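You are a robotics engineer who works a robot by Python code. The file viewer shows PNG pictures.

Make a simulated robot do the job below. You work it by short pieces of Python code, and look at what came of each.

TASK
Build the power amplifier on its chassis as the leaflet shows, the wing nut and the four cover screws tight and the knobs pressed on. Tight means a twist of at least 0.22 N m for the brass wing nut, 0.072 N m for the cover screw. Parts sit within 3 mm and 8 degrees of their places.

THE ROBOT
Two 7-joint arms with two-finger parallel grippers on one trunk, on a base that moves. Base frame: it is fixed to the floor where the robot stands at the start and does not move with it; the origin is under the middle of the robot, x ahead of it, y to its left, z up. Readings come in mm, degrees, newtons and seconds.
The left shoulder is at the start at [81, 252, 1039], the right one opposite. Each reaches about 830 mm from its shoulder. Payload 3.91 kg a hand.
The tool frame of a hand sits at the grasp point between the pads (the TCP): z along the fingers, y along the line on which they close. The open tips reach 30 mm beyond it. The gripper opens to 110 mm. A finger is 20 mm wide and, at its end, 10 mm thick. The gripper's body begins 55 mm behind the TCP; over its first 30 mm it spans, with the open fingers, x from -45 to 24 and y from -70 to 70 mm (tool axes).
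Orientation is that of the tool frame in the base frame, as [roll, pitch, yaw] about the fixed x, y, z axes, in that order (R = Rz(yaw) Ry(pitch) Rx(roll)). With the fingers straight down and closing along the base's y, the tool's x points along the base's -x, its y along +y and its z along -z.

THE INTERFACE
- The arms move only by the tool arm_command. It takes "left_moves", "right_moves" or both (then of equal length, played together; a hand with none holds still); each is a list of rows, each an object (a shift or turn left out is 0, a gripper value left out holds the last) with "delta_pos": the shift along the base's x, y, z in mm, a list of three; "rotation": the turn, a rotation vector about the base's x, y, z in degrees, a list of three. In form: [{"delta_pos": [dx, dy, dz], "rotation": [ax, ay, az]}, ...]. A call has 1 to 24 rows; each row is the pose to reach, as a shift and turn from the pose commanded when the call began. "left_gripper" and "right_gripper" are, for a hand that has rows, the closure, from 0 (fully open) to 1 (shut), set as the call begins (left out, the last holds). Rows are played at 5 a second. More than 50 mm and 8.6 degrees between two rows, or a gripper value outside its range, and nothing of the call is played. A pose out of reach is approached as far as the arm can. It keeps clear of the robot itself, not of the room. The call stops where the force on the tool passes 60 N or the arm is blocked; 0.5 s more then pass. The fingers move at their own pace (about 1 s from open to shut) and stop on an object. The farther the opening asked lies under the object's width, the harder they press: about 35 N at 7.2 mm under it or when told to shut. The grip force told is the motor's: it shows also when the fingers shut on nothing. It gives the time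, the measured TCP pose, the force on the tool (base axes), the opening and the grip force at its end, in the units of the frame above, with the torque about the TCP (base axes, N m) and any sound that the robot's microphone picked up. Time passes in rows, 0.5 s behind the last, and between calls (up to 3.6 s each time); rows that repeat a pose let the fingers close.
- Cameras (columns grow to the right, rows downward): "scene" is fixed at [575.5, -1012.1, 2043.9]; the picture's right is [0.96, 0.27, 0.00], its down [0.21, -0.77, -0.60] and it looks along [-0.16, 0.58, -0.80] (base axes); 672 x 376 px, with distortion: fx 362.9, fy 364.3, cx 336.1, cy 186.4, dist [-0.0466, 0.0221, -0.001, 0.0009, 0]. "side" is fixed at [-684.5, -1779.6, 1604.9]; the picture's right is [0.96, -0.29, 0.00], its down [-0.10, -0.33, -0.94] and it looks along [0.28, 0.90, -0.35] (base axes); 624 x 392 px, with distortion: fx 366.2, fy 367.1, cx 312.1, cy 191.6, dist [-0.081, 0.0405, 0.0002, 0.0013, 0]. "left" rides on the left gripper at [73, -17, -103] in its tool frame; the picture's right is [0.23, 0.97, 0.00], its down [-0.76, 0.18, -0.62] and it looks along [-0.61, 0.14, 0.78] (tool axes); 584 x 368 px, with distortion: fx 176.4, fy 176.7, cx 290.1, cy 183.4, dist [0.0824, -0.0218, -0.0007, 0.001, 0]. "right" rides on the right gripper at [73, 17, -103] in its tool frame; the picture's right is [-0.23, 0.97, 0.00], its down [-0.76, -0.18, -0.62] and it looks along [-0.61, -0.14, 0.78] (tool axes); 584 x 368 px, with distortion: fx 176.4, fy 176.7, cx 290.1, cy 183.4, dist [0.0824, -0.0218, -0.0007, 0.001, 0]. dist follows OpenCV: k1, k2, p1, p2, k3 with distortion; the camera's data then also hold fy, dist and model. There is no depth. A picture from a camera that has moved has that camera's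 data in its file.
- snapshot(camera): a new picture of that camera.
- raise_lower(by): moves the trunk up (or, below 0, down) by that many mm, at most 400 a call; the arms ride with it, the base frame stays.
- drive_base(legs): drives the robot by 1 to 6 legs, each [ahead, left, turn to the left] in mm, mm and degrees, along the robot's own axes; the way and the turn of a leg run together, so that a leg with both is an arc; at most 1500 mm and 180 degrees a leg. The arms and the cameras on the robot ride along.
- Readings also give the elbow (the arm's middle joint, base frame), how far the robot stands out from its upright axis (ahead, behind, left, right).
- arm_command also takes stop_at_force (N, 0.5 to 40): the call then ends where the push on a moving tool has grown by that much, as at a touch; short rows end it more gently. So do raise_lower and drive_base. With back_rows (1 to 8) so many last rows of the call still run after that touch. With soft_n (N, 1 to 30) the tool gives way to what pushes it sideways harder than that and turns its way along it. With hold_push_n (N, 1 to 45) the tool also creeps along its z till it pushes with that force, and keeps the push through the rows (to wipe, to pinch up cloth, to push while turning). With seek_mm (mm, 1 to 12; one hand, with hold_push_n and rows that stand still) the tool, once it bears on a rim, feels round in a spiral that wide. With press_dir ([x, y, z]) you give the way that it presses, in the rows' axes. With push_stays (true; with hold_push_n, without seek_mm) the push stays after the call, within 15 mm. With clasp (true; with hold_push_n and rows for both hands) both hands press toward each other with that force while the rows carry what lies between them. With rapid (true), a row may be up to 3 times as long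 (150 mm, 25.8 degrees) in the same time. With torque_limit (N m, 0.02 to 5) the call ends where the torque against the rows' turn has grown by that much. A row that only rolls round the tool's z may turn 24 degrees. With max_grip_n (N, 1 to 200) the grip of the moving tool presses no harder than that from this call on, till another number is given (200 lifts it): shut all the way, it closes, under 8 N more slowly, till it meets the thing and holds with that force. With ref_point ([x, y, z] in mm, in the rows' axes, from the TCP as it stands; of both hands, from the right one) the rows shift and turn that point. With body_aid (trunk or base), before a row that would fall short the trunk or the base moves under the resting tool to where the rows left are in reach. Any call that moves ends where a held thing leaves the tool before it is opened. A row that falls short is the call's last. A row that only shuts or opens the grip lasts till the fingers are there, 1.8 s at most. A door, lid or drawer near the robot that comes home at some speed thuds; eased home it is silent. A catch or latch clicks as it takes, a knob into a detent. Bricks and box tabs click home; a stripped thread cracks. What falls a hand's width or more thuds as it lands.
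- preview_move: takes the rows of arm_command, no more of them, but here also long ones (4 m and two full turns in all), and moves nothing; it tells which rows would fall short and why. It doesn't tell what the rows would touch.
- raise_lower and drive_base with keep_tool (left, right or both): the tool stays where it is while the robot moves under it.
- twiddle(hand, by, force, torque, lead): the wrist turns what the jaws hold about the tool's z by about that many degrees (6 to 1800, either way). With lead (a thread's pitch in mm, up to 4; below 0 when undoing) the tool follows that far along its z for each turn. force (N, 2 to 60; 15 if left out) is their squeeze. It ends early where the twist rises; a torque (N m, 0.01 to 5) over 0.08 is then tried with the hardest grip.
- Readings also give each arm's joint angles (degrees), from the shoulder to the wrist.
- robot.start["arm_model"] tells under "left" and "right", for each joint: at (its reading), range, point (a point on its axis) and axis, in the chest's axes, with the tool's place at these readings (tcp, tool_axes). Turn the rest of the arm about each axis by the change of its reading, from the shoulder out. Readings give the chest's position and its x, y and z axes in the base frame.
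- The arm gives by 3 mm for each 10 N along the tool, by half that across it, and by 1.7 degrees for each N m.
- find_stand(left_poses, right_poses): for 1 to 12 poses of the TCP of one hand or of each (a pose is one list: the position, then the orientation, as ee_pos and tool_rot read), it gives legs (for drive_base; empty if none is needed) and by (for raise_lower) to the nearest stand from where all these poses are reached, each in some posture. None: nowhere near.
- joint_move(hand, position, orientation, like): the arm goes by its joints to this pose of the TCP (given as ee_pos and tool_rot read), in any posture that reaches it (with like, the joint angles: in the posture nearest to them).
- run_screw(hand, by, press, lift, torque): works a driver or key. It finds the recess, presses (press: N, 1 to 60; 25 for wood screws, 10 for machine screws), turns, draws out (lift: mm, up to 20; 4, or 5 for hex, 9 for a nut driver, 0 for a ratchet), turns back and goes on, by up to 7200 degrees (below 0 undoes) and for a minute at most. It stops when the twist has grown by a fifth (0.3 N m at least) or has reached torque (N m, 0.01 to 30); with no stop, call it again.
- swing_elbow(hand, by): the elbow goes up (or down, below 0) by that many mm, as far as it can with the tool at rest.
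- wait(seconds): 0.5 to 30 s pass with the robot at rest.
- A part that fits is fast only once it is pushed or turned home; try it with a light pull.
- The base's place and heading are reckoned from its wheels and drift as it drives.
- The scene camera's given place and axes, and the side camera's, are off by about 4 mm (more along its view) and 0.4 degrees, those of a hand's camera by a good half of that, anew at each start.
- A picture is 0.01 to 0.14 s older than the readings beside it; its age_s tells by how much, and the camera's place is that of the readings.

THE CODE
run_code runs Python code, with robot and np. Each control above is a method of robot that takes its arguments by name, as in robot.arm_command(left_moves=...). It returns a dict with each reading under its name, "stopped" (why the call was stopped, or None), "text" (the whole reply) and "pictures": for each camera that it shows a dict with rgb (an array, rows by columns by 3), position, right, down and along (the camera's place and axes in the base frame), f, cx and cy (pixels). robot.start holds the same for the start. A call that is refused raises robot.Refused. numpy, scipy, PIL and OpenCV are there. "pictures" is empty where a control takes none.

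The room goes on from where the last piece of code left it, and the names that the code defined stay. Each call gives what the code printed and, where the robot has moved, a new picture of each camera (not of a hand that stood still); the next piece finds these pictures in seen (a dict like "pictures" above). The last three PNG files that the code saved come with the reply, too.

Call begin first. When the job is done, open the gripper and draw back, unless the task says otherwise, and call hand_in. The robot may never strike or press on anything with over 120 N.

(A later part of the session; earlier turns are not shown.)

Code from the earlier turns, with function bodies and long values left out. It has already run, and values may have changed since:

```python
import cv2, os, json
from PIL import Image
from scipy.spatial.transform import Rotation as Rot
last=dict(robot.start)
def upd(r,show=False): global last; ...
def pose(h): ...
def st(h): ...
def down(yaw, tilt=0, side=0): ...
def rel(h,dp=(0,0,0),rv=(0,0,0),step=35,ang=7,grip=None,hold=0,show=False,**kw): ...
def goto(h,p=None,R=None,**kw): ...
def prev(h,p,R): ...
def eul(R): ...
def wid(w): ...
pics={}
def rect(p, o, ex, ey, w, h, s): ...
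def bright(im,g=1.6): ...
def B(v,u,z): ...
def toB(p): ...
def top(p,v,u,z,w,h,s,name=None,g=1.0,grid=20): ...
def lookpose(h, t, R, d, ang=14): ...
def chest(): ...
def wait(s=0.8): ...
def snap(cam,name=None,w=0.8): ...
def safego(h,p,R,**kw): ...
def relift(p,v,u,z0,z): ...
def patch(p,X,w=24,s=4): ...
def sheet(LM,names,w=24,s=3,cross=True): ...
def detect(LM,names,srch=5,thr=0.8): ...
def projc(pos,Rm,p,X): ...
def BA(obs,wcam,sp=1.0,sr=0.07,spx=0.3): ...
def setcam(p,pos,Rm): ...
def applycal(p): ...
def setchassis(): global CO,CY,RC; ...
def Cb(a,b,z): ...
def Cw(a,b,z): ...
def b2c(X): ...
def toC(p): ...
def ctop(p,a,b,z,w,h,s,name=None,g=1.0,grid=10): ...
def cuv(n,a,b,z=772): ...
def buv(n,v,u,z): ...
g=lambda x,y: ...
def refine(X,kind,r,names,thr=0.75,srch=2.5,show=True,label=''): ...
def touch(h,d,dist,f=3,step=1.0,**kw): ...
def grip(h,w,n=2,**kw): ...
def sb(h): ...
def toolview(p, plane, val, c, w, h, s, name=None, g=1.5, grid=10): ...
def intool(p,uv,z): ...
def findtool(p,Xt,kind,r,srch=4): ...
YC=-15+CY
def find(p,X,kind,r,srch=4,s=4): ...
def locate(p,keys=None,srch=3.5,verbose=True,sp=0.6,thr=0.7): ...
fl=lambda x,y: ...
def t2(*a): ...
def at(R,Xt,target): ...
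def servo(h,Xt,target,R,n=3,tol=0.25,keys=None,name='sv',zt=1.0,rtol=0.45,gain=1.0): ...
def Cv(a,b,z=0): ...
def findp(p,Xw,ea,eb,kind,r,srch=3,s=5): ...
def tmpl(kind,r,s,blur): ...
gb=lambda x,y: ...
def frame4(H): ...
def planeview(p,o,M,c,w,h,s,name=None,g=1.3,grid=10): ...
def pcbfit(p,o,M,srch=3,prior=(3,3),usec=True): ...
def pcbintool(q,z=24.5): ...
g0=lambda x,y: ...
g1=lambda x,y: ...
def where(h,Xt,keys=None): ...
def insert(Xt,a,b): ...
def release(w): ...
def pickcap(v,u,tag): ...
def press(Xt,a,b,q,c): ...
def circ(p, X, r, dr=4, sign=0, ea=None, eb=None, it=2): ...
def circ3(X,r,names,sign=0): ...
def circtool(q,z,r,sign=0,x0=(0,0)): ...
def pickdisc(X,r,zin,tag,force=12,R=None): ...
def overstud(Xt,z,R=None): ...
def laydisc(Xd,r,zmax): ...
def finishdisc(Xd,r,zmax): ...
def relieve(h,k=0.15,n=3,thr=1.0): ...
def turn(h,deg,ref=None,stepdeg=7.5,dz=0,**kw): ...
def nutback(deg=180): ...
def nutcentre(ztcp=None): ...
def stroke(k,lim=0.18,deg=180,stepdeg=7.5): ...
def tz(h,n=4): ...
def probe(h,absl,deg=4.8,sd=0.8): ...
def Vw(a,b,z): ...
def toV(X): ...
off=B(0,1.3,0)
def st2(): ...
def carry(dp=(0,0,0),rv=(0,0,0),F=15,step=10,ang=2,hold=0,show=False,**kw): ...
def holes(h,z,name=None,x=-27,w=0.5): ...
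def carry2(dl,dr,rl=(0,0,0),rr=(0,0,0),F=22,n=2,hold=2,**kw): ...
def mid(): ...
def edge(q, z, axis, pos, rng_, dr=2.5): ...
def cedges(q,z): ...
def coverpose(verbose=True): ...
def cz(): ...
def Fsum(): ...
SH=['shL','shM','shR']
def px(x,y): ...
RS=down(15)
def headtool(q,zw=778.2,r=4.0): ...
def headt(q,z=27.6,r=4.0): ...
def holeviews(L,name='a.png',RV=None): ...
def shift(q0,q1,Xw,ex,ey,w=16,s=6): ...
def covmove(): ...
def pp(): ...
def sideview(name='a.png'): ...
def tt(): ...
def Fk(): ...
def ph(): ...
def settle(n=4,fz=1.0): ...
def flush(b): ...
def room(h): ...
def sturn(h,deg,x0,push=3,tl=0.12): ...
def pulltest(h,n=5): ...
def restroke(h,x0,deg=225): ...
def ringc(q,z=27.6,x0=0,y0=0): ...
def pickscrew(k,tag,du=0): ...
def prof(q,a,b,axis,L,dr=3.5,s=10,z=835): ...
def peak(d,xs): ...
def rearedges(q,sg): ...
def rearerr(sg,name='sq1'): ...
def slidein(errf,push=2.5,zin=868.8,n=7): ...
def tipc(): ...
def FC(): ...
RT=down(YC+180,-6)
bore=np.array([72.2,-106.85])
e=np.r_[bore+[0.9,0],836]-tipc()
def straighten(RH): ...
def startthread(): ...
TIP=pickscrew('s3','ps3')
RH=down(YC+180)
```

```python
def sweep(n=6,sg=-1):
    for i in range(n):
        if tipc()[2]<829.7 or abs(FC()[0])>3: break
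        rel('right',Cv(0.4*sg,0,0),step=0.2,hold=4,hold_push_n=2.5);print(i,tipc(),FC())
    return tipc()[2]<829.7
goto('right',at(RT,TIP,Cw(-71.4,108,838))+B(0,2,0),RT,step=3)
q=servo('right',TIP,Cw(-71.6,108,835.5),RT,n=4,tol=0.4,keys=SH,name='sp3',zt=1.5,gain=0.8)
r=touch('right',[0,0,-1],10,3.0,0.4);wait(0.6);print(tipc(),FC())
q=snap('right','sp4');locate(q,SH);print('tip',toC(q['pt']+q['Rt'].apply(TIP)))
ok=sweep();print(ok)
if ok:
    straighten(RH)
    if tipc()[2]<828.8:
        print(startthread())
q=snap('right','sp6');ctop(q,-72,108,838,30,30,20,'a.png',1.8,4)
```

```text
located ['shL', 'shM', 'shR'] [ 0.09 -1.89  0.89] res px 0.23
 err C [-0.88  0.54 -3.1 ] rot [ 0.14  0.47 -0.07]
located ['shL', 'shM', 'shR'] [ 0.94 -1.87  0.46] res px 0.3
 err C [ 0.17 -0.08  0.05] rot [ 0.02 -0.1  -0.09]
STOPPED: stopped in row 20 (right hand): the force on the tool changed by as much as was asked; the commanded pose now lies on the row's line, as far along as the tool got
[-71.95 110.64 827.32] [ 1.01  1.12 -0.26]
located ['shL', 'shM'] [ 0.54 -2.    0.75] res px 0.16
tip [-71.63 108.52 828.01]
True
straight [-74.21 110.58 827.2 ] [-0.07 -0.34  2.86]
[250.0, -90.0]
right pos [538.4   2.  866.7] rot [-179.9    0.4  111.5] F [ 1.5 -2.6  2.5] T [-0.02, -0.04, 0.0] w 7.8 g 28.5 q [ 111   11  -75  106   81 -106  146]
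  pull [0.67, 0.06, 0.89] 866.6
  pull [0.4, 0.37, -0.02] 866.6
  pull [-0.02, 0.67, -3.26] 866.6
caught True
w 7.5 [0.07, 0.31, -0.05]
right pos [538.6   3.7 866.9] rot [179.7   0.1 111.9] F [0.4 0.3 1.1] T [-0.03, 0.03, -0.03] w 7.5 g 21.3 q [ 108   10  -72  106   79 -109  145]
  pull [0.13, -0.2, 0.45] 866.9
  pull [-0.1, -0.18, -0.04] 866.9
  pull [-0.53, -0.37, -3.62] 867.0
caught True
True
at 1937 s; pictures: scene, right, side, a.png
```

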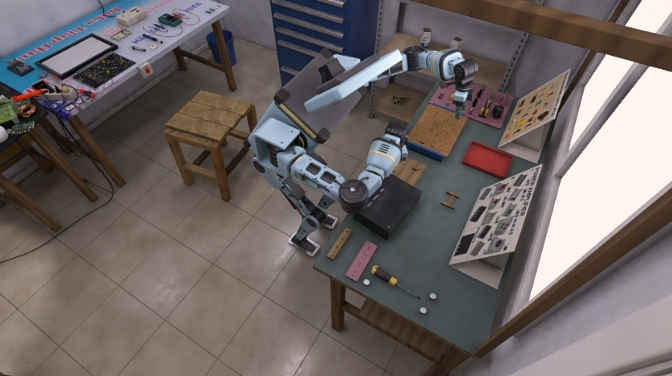

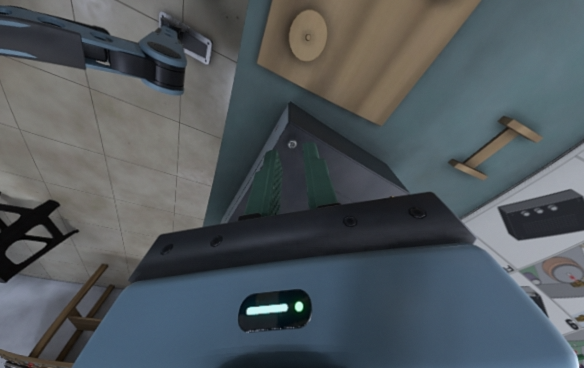

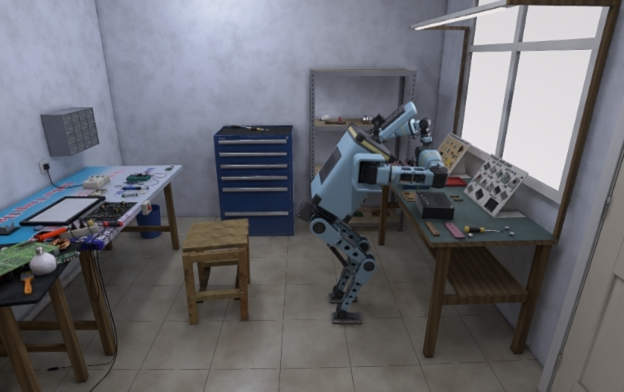

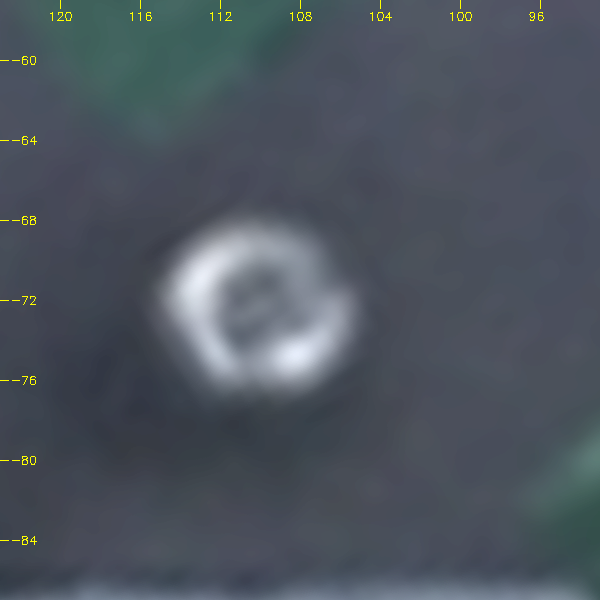

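```python
rel('right',[0,0,30]);goto('right',B(510,-60,925),RS)
upd(robot.drive_base(legs=[[-10,-120,0]]));print(last['robot x, y, heading'])
TIP=pickscrew('s4','ps4');TIP[0]+=0.2;print(TIP)
goto('right',B(520,-120,920),down(90))
upd(robot.drive_base(legs=[[45,120,0]]));print(last['robot x, y, heading'])
# offset of the readings, from the shafts
goto('right',Cw(-72,90,905),RH,step=25)
q=snap('right','sq4');p0=q['pt'].copy();locate(q,SH,srch=5,sp=2.0);off2=p0-q['pt'];print('off',toB(off2))
if safego('right',at(RH,TIP,Cw(72,108,865))+off2,RH,step=25):
    goto('right',at(RH,TIP,Cw(72,108,850))+off2,RH,step=8);st('right');print(room('right'))
    q=snap('right','sq5');print('tip',toC(q['pt']+q['Rt'].apply(TIP)),rearedges(q,1))
    a=ctop(q,72,112,835,40,40,16,None,1.8,4);b=toolview(q,'z',27.6,(0,3),30,40,16,None,1.8,5)
    Image.fromarray(np.hstack([a,b])).save('b.png')
```

```text
[87.9, -12.1, -15.1]
seen (array([-0.83, -0.15, 33.66]), np.float64(4.2))
STOPPED: stopped in row 17 (right hand): the force on the tool changed by as much as was asked; the commanded pose now lies on the row's line, as far along as the tool got
at strip (array([-0.17, -0.02, 27.6 ]), np.float64(4.18)) 806.3 [-0.16, -0.11, 0.29]
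grip 7.7 28.5 [0.18, 0.06, -0.07]
w 8.0 (array([-0.29, -0.03, 27.6 ]), np.float64(3.77))
[ 0.27  0.05 40.  ]
[157.4, 99.0, -14.8]
located ['shL', 'shM', 'shR'] [-0.11 -0.79  1.15] res px 0.37
off [ 0.1   0.79 -1.14]
right pos [670.5 -56.5 888.6] rot [180.    0.3 -23.7] F [-0.7 -0.8 -0.1] T [-0.02, 0.0, 0.01] w 7.9 g 28.4 q [120  12 -80  85  87 -99 -99]
[270.0, -70.0]
tip [ 71.52 108.81 848.46] [ 87.77 126.45]
at 1972 s; pictures: scene, right, left, side, a.png, b.png
```

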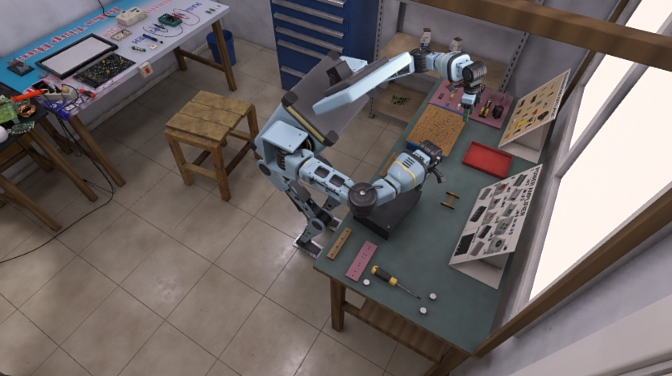

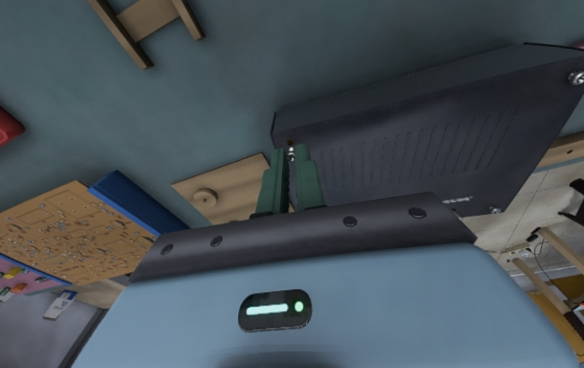

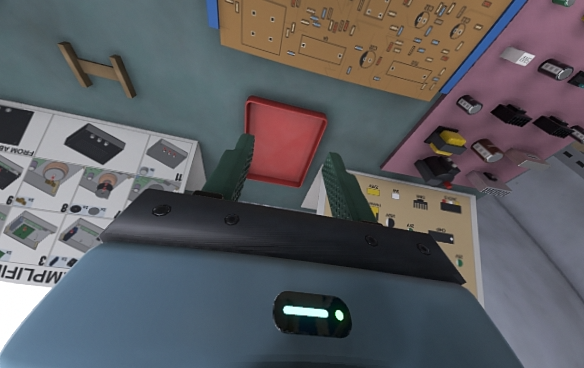

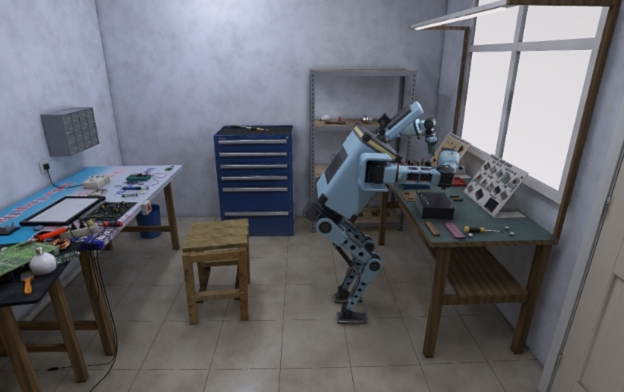

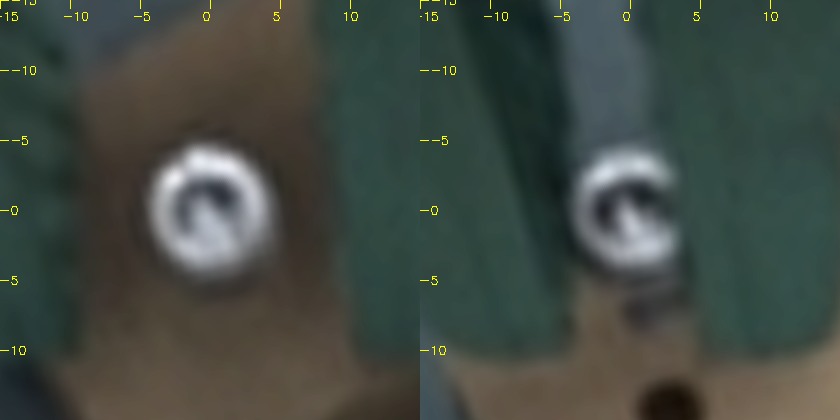

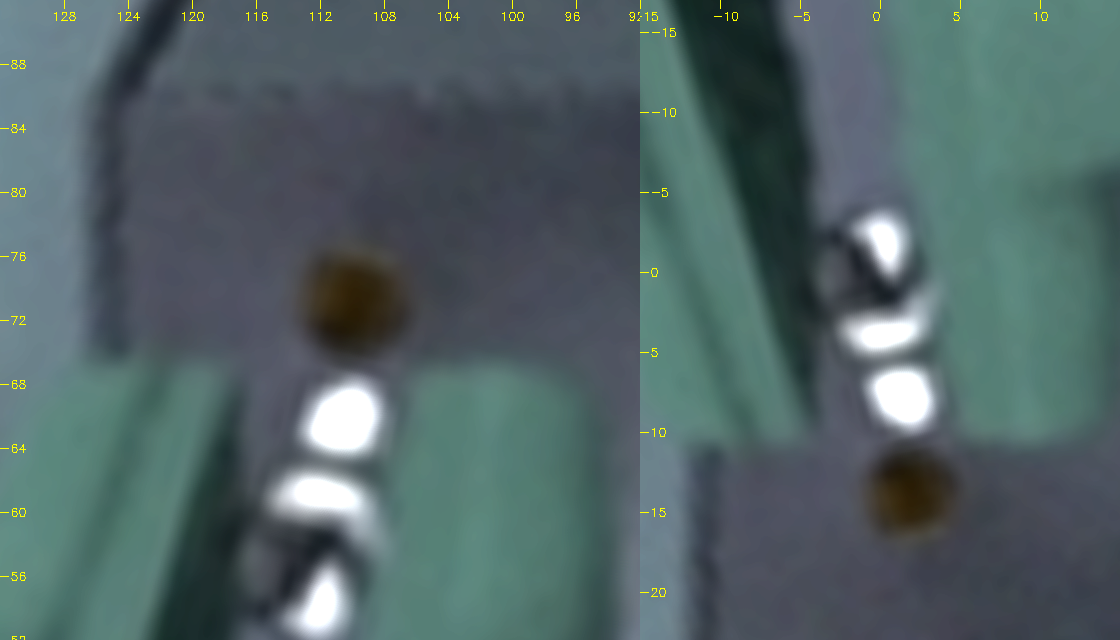

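```python
goto('right',at(RT,TIP,Cw(72.5,110.0,838)),RT,step=3)
def rearstep(q,sg):
    g,xs=prof(q,86,sg*96,'a',30);d=np.gradient(cv2.GaussianBlur(g[:,1][:,None],(1,9),3)[:,0]);return peak(d,xs)
a0=rearstep(pics['sq5'],1);print(a0)
for i in range(4):
    q=snap('right','sq6',0.6);E=rearedges(q,1);t=toC(q['pt']+q['Rt'].apply(TIP));ar=rearstep(q,1)
    e=np.array([ar-a0+72.5-t[0],E[1]-16.5-t[1],835.7-t[2]]);print(E,ar,t,e)
    if np.linalg.norm(e[:2])<0.45 and abs(e[2])<1.5: break
    rel('right',Cv(*e)*0.8)
r=touch('right',[0,0,-1],10,3.0,0.4);wait(0.6);print(tipc(),FC())
ok=sweep(5);print(ok)
if ok:
    straighten(RH)
    if tipc()[2]<828.8:
        print(startthread())
q=snap('right','sp6');ctop(q,72,108,838,30,30,20,'a.png',1.8,4)
```

```text
86.20808367335097
[ 88.14 126.38] 86.53000465879727 [ 73.34 109.91 837.15] [-0.52 -0.03 -1.45]
[ 87.86 126.22] 86.1855854945562 [ 73.09 109.71 836.59] [-0.61  0.01 -0.89]
[ 88.54 126.8 ] 86.9306623157036 [ 73.02 109.75 835.33] [0.21 0.55 0.37]
[ 88.05 126.38] 86.36354168414286 [ 72.98 109.55 835.68] [-0.33  0.33  0.02]
STOPPED: stopped in row 23 (right hand): the force on the tool changed by as much as was asked; the commanded pose now lies on the row's line, as far along as the tool got
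[ 72.64 110.54 827.44] [ 0.46 -0.3  -0.05]
True
straight [ 70.45 109.66 827.5 ] [ 0.4  -0.29  2.65]
[270.0, -70.0]
right pos [671.9 -55.4 866.4] rot [179.7   0.1 111.3] F [ 3.1 -2.9  3.1] T [-0.1, -0.08, 0.02] w 7.9 g 28.4 q [ 109    9  -66   85   72 -109  124]
  pull [0.64, -0.55, 3.68] 866.3
  pull [0.45, -0.53, 0.78] 866.3
  pull [0.27, -0.59, -0.41] 866.3
  pull [-0.1, 0.52, -2.62] 866.4
caught True
w 8.1 [0.61, -0.06, 0.1]
right pos [671.4 -54.4 867. ] rot [179.9  -0.3 111.4] F [-0.8  2.   2.3] T [0.06, -0.01, 0.0] w 7.6 g 22.9 q [ 106    8  -64   85   70 -111  123]
  pull [0.27, 0.34, 2.75] 866.9
  pull [2.7, 0.87, 1.35] 866.9
  pull [3.25, 1.05, 0.9] 866.9
  pull [-0.11, 0.99, -0.1] 867.0
  pull [-0.55, 0.57, -4.88] 867.0
caught True
True
at 2039 s; pictures: scene, right, side, a.png
```

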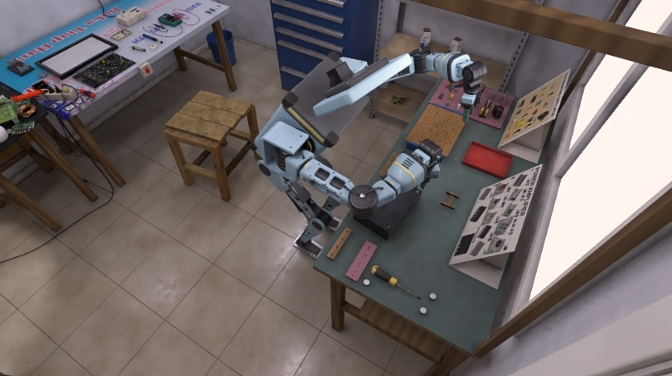

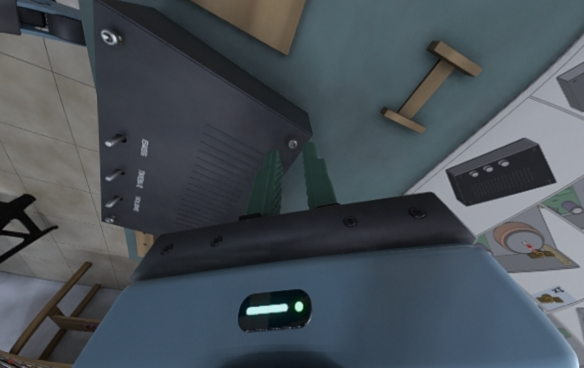

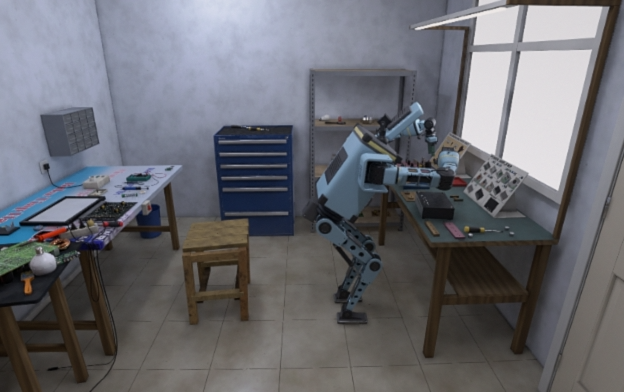

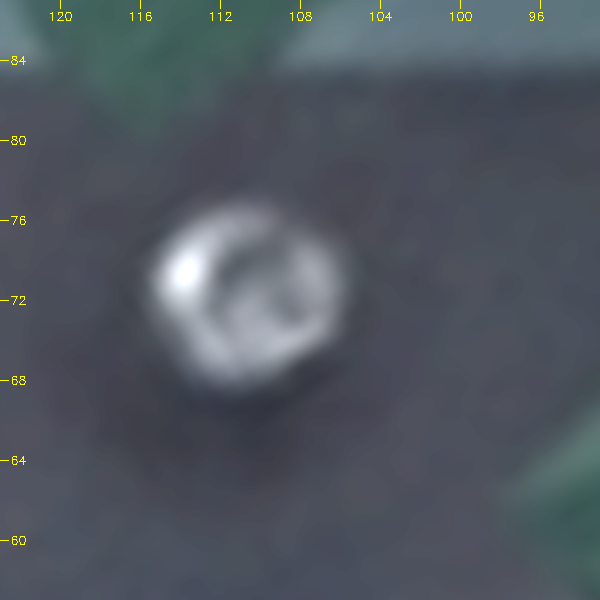

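```python
rel('right',[0,0,40]);goto('right',B(620,-60,940),down(75))
upd(robot.drive_base(legs=[[10,-130,0]]));print(last['robot x, y, heading'])
goto('right',B(745,-215,880),down(75),grip=wid(100))
q1=snap('right','dr1')
goto('right',B(745,-265,880),down(75))
q2=snap('right','dr2');st('right')
print(toB(q1['position']),toB(q2['position']))
a=top(q1,742,-260,776.5,70,240,5,None,1.5,10);b=top(q2,742,-260,776.5,70,240,5,None,1.5,10)
Image.fromarray(np.hstack([a,b])).save('a.png')
```

```text
[138.4, -35.7, -14.7]
right pos [ 650.4 -448.1  879.9] rot [-179.9    0.1 -104.8] F [-0.6  0.2 -0.2] T [-0.01, 0.01, 0.01] w 100.3 g 0.0 q [120  40 -80  82  86 -97 -49]
[ 726.21 -291.93  984.6 ] [ 727.56 -340.4   984.7 ]
at 2050 s; pictures: scene, right, left, side, a.png
```

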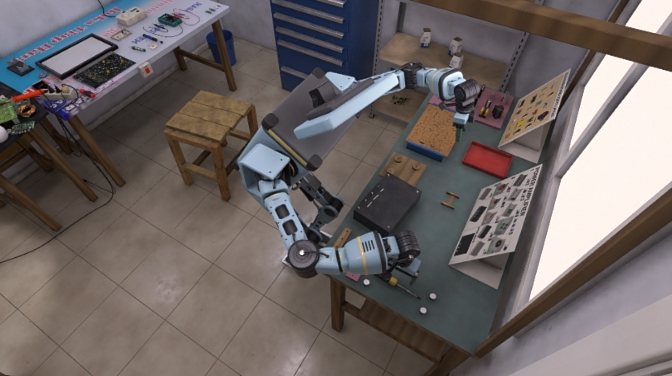

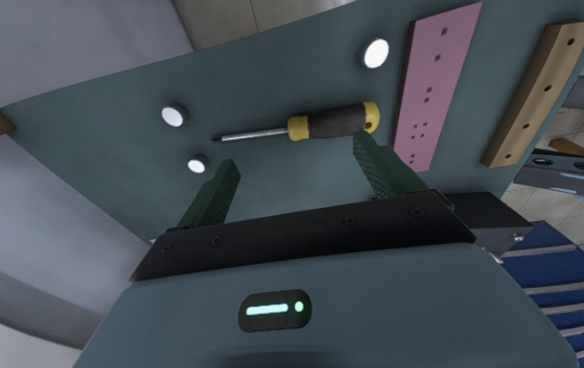

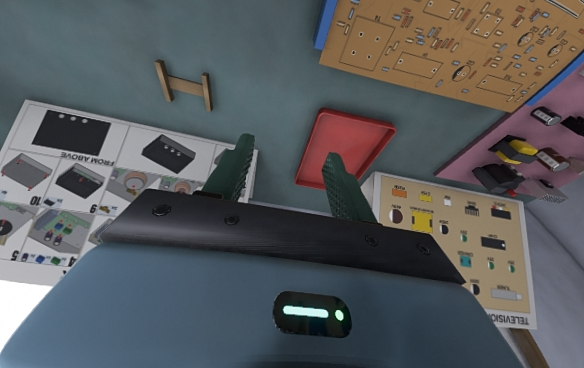

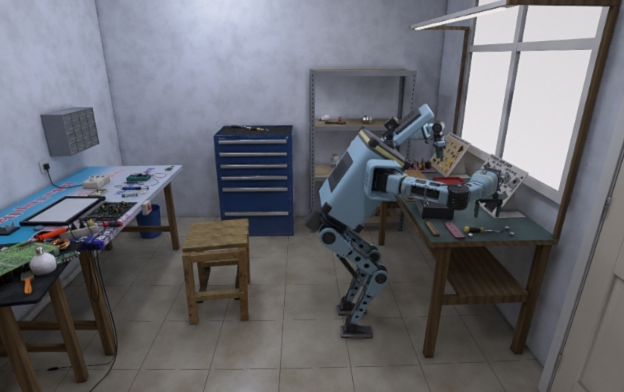

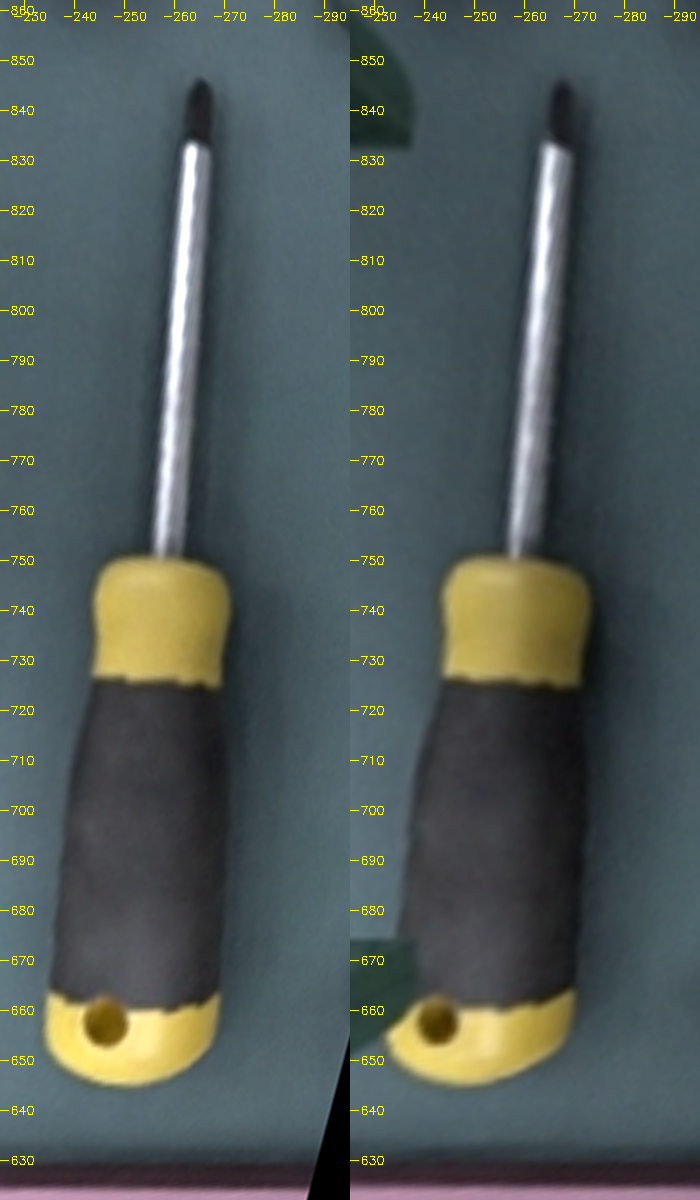

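```python
RD=down(161.1,3.3);AX=np.array([0,0,19.3]);DG=B(730,-256.4,773.3)
goto('right',at(RD,AX,DG)+[0,0,70],RD,grip=wid(50))
goto('right',at(RD,AX,DG)+[0,0,30],RD,step=12)
q=snap('right','dr3');st('right')
a=toolview(q,'z',49.3,(0,30),80,180,5,None,1.5,10)
goto('right',at(RD,AX,DG),RD,step=5,stop_at_force=5)
q=snap('right','dr4');st('right')
b=toolview(q,'z',19.3,(0,30),80,180,5,None,1.5,10)
Image.fromarray(np.hstack([a,b])).save('a.png')
```

```text
right pos [ 639.1 -437.7  822.4] rot [179.7   3.4 -19.2] F [ 0.3 -0.6 -0.2] T [-0.02, -0.03, 0.02] w 50.2 g 0.0 q [ 115   40  -82   82   86  -94 -134]
right pos [ 639.5 -437.2  792.3] rot [180.    3.  -18.7] F [-0.2  0.1 -0.6] T [-0.01, 0.0, -0.03] w 50.2 g 0.0 q [ 114   40  -85   82   85  -90 -134]
at 2057 s; pictures: scene, right, side, a.png
```

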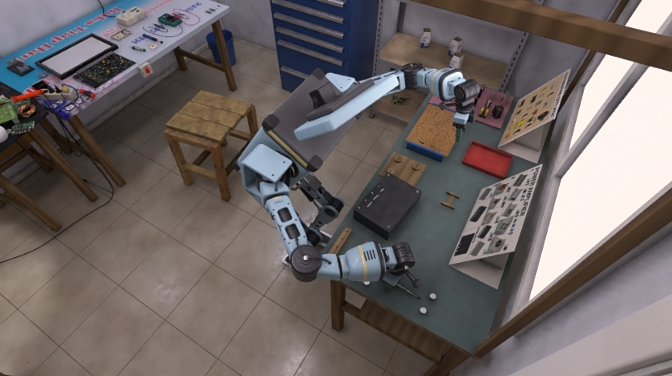

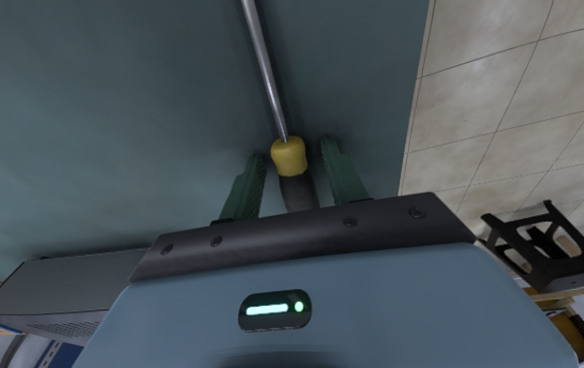

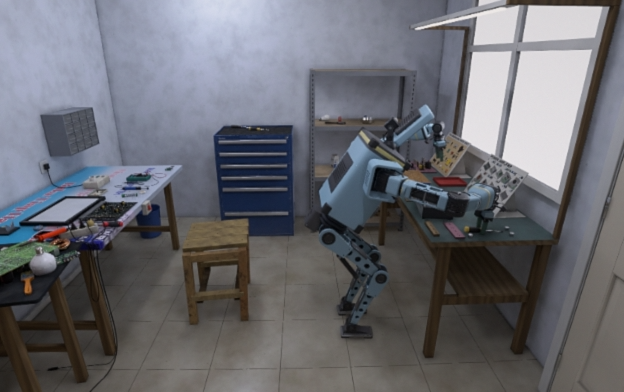

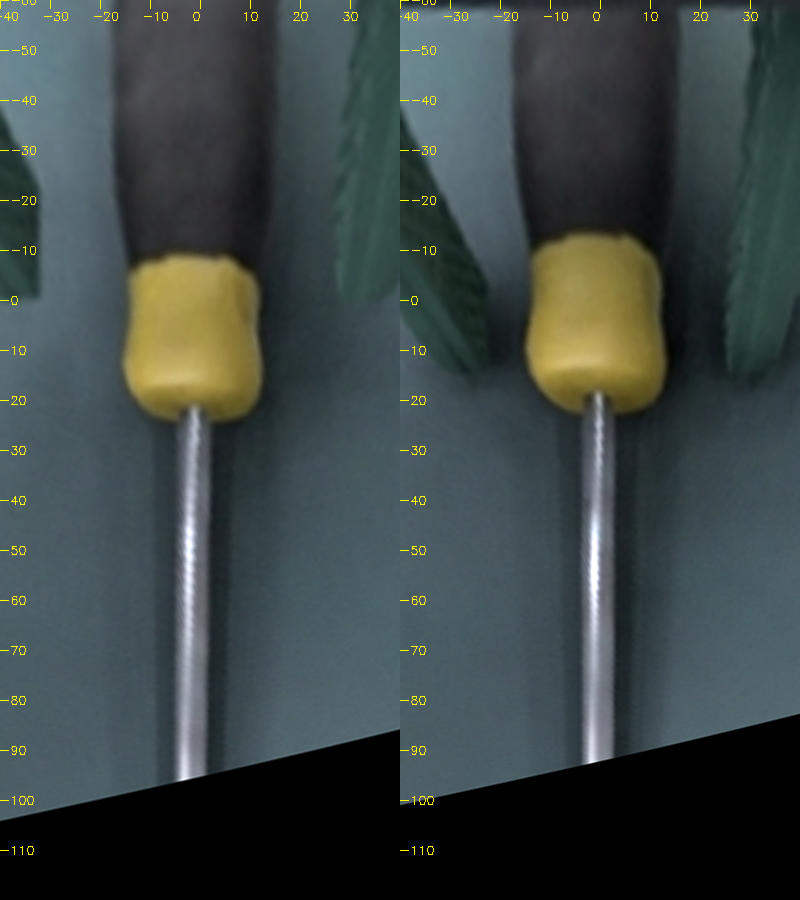

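```python
DPICK=pose('right')
grip('right',0,5,max_grip_n=200);st('right')
rel('right',[0,0,12],step=2);wait(0.8);print(last['right_mean force'],last['right_ft_torque'],last['right_width'])
q=snap('right','dr5');a=toolview(q,'z',19.3,(0,30),80,180,5,None,1.5,10)
rel('right',[0,0,130],step=20)
RX=down(75)
goto('right',B(640,-110,1010),down(120),step=25);goto('right',B(620,-70,1010),RX,step=25);st('right')
q=snap('right','dr6');b=toolview(q,'z',19.3,(0,30),80,180,5,None,1.5,10)
Image.fromarray(np.hstack([a,b])).save('a.png')
RLH=down(-105,90)
pl=B(620,-70+52,1010-19.3)
for d in (170,100,0): print(prev('left',pl+B(0,d,0),RLH)[:300])
```

```text
right pos [ 639.5 -437.   792.4] rot [180.    3.  -18.7] F [0.2 1.  0.5] T [0.03, 0.02, -0.01] w 26.8 g 35.2 q [ 114   40  -85   82   85  -90 -134]
[0.01, -0.17, -1.04] [-0.01, 0.05, 0.02] 26.8
right pos [ 580.7 -227.5 1010.4] rot [-179.9   -0.3 -104.8] F [-0.7  1.  -1.3] T [-0.01, -0.01, 0.01] w 26.8 g 34.8 q [144  24 -88  98 110 -97 -14]
every row is in reach
every row is in reach
every row is in reach
at 2069 s; pictures: scene, right, side, a.png
```

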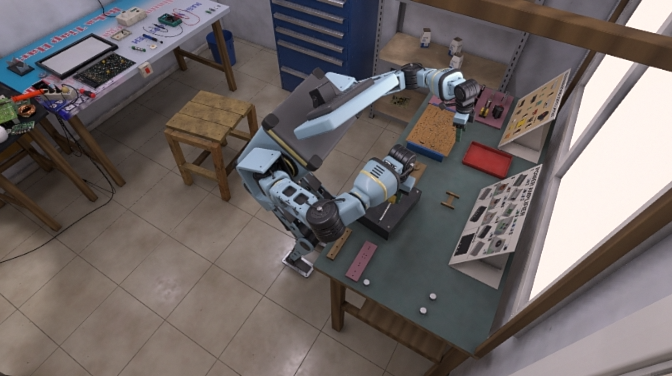

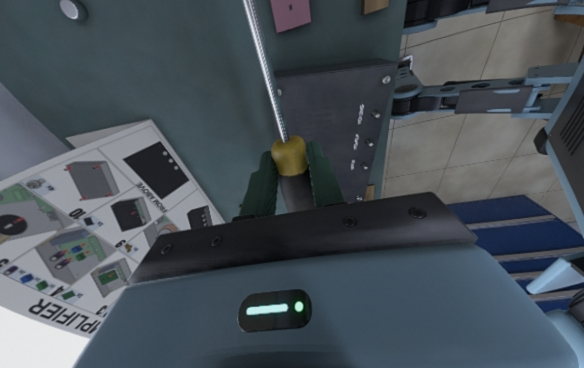

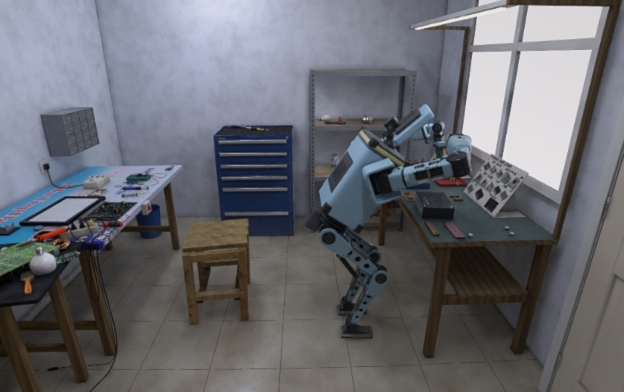

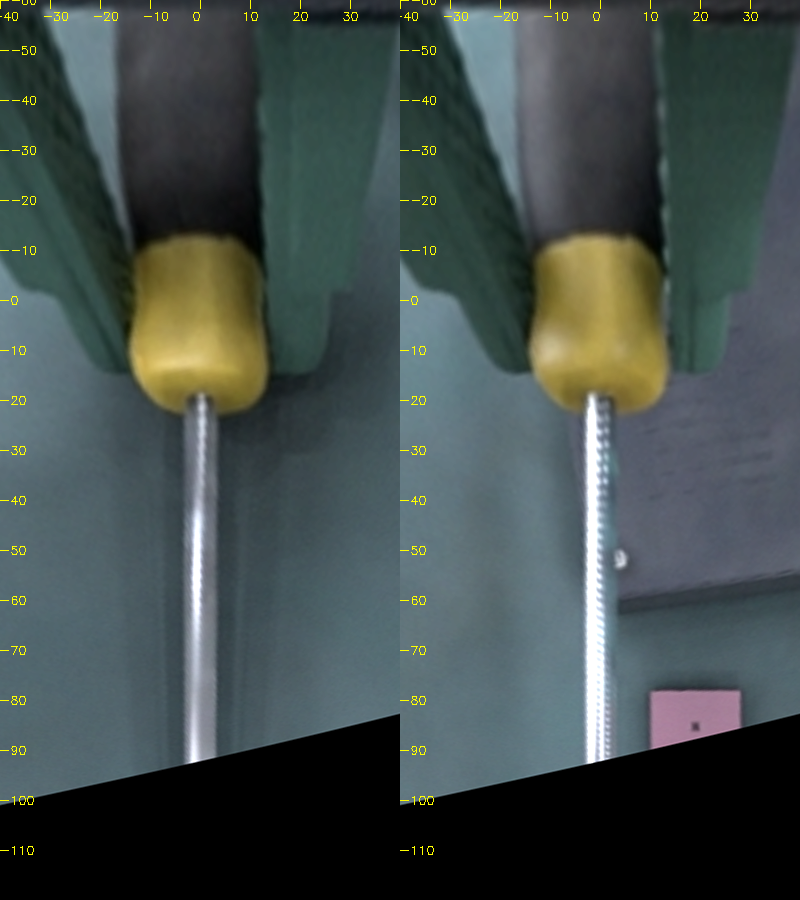

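```python
goto('right',B(600,-90,1010),down(165),step=25)
p,R=pose('right');T=p+R.apply([20,0,19.3])
Rv=down(-105,72);pl=lookpose('left',T,Rv,215,ang=14)
if safego('left',pl+B(0,80,0),Rv,grip=wid(108)):
    safego('left',pl,Rv,step=15,stop_at_force=8)
    ql=snap('left','dv0');qr=snap('right','dv0r',0)
    im=bright(rect(ql,qr['pt']+qr['Rt'].apply([20,0,19.3]),qr['Rt'].apply([1,0,0]),qr['Rt'].apply([0,0,1]),230,60,7),1.5).copy()
    for x in range(-90,140,10): cv2.line(im,(int((x+95)*7),0),(int((x+95)*7),10),(255,255,0),1);cv2.putText(im,str(x),(int((x+95)*7)-10,22),0,.4,(255,255,0),1)
    for x in range(0,1610,14): im[210,x:x+3]=(255,0,0)
    Image.fromarray(im).save('a.png');print('cam in right tool',qr['Rt'].inv().apply(ql['position']-qr['pt']))
```

```text
cam in right tool [  22.16 -215.7     3.52]
at 2080 s; pictures: scene, right, left, side, a.png
```

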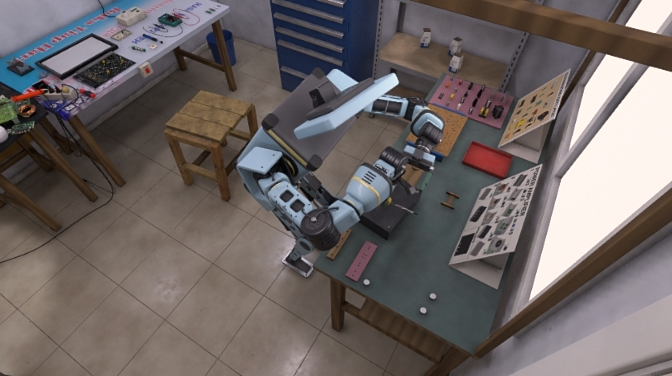

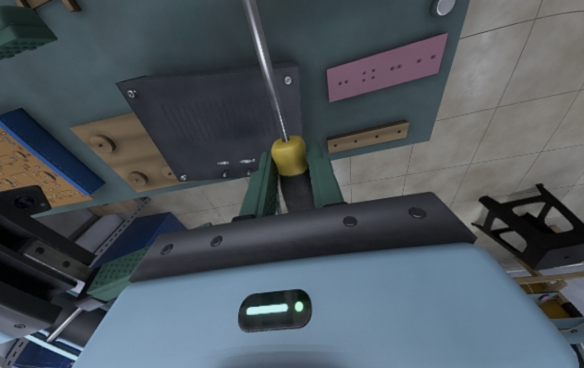

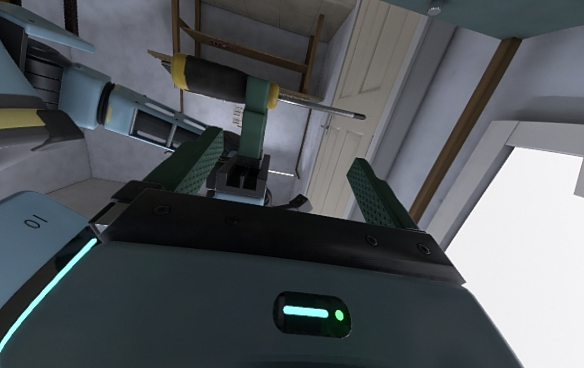

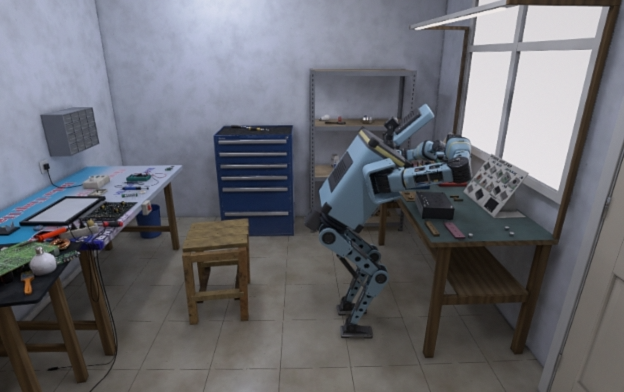

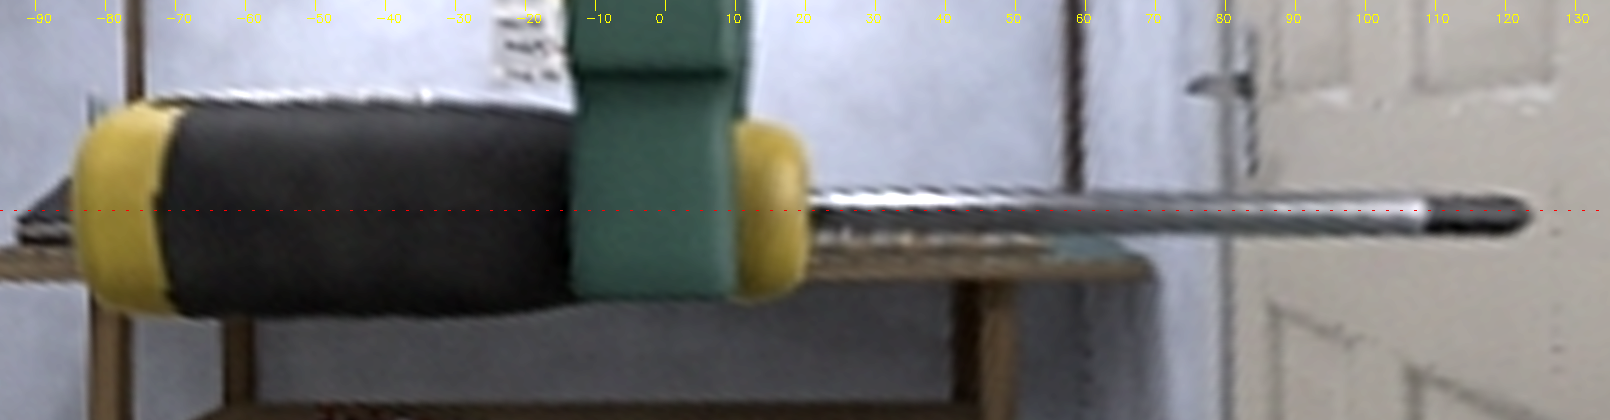

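```python
rel('left',B(0,190,0),step=25)
goto('right',B(620,-70,1010),down(120),step=25);goto('right',B(620,-70,1010),RX,step=25)
def leftgrasp(back=0):
    p,R=pose('right');z=R.apply([1,0,0.0047]);z/=np.linalg.norm(z);y=R.apply([0,1,0]);x=np.cross(y,z)
    if x[2]>0: y=-y;x=-x
    return p+R.apply([-53,0,19.15])-back*z,Rot.from_matrix(np.c_[x,y,z])
pl,RLH=leftgrasp(130);print(toB(pl),eul(RLH))
safego('left',pl,RLH,grip=wid(62),step=25)
pl,RLH=leftgrasp(70);goto('left',pl,RLH,step=12,stop_at_force=6)
ql=snap('left','dv1');a=toolview(ql,'x',0,(0,140),70,220,4,None,1.5,10)
pl,RLH=leftgrasp(0);goto('left',pl,RLH,step=6,stop_at_force=5);st('left')
ql=snap('left','dv2');b=toolview(ql,'x',0,(0,80),70,220,4,None,1.5,10)
Image.fromarray(np.hstack([a,b])).save('a.png')
pl2,R2=leftgrasp(0);print(ql['Rt'].inv().apply(pl2-ql['pt']),(ql['Rt'].inv()*R2).as_rotvec(degrees=True))
```

```text
[617.76 111.99 991.24] [-149.42923790946526, 89.80338266340134, 105.87043982592684]
left pos [ 591.9 -176.8  990.8] rot [-131.4   89.9  123.9] F [ 0.2 -0.3  0.1] T [-0.01, 0.04, -0.01] w 62.5 g 0.2 q [ 90  35 -58 112 122 -31 -50]
[-0.73  0.64  0.32] [-0.06  0.31 -0.01]
at 2095 s; pictures: scene, right, left, side, a.png
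```

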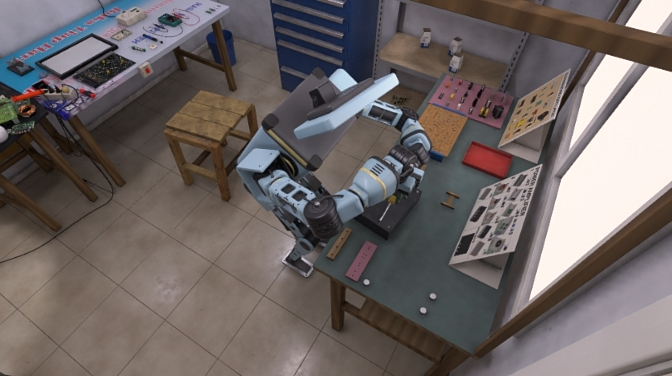

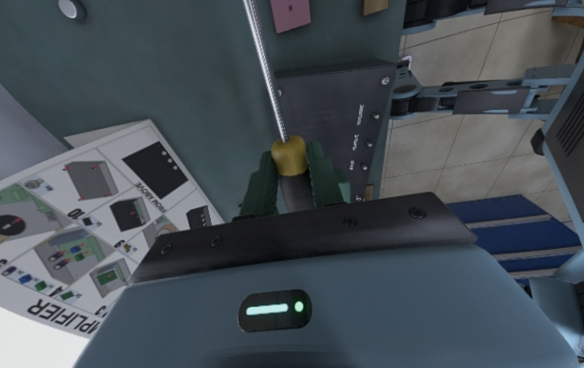

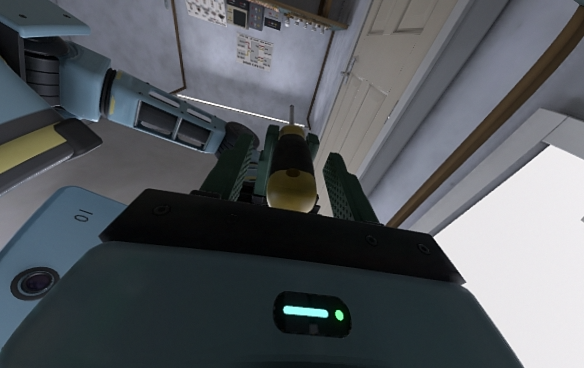

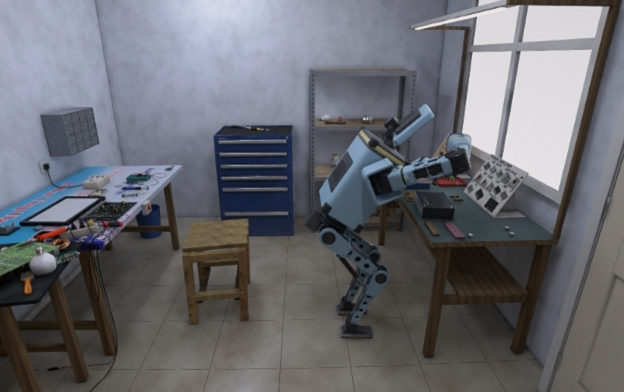

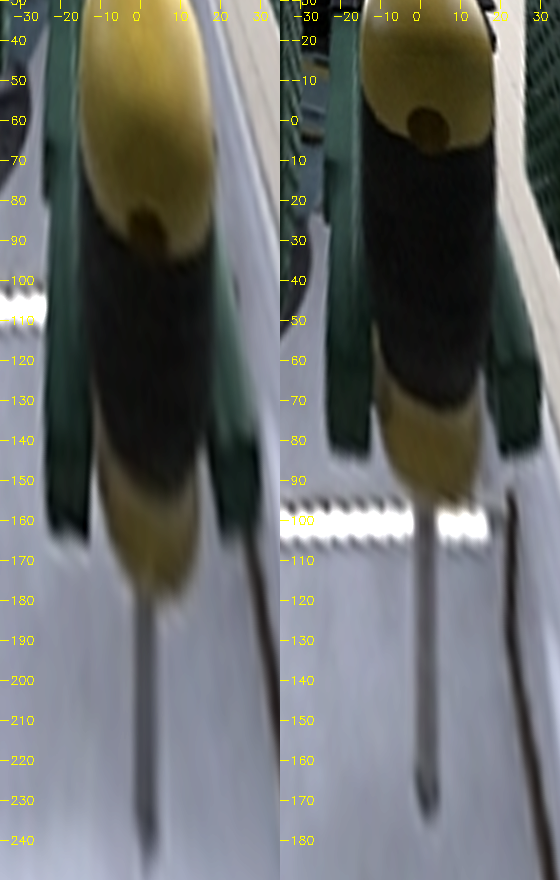

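```python
rel('left',ql['Rt'].apply([-0.6,1.7,0]));rel('left',[0,0,0],hold=1)
ql=snap('left','dv3');a=toolview(ql,'x',0,(0,80),70,220,4,None,1.5,10)
grip('left',0,6,max_grip_n=200);st('left');st('right')
for i in range(3):
    wait(0.8);F=np.array(last['left_mean force']);print(toB(F),last['left_ft_torque'])
    if np.linalg.norm(F)<2: break
    rel('left',F*0.25)
ql=snap('left','dv4');b=toolview(ql,'x',0,(0,80),70,220,4,None,1.5,10)
HAND=(pose('left'),pose('right'))
grip('right',60,4);st('left');st('right')
rel('right',[0,0,70],step=10)
ql=snap('left','dv5');c=toolview(ql,'x',0,(0,80),70,220,4,None,1.5,10);print(last['left_mean force'],last['left_width'])
Image.fromarray(np.hstack([a,b,c])).save('a.png')
```

```text
left pos [ 594.8 -177.1  991. ] rot [-121.7   89.9  133.6] F [-1.  -0.5 -1. ] T [0.01, -0.02, 0.0] w 32.9 g 34.8 q [ 90  35 -58 112 123 -32 -50]
right pos [ 579.5 -228.7 1010.3] rot [-180.    -0.1 -104.7] F [ 1.1 -0.5 -1.6] T [-0.01, -0.03, 0.0] w 26.7 g 35.6 q [147  24 -93  98 112 -94 -16]
[-1.27  0.47  0.31] [0.03, -0.01, -0.02]
left pos [ 595.  -177.2  990.9] rot [-161.4   89.8   93.9] F [0.6 0.6 0.2] T [0.06, 0.0, 0.01] w 32.9 g 34.9 q [ 90  35 -58 112 123 -32 -50]
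right pos [ 579.6 -228.7 1010.2] rot [-180.    -0.1 -104.7] F [ 0.3 -0.2  0.1] T [0.01, -0.01, -0.01] w 59.6 g 0.0 q [147  24 -93  98 112 -94 -16]
[0.05, -0.26, -0.15] 32.9
at 2104 s; pictures: scene, right, left, side, a.png
```

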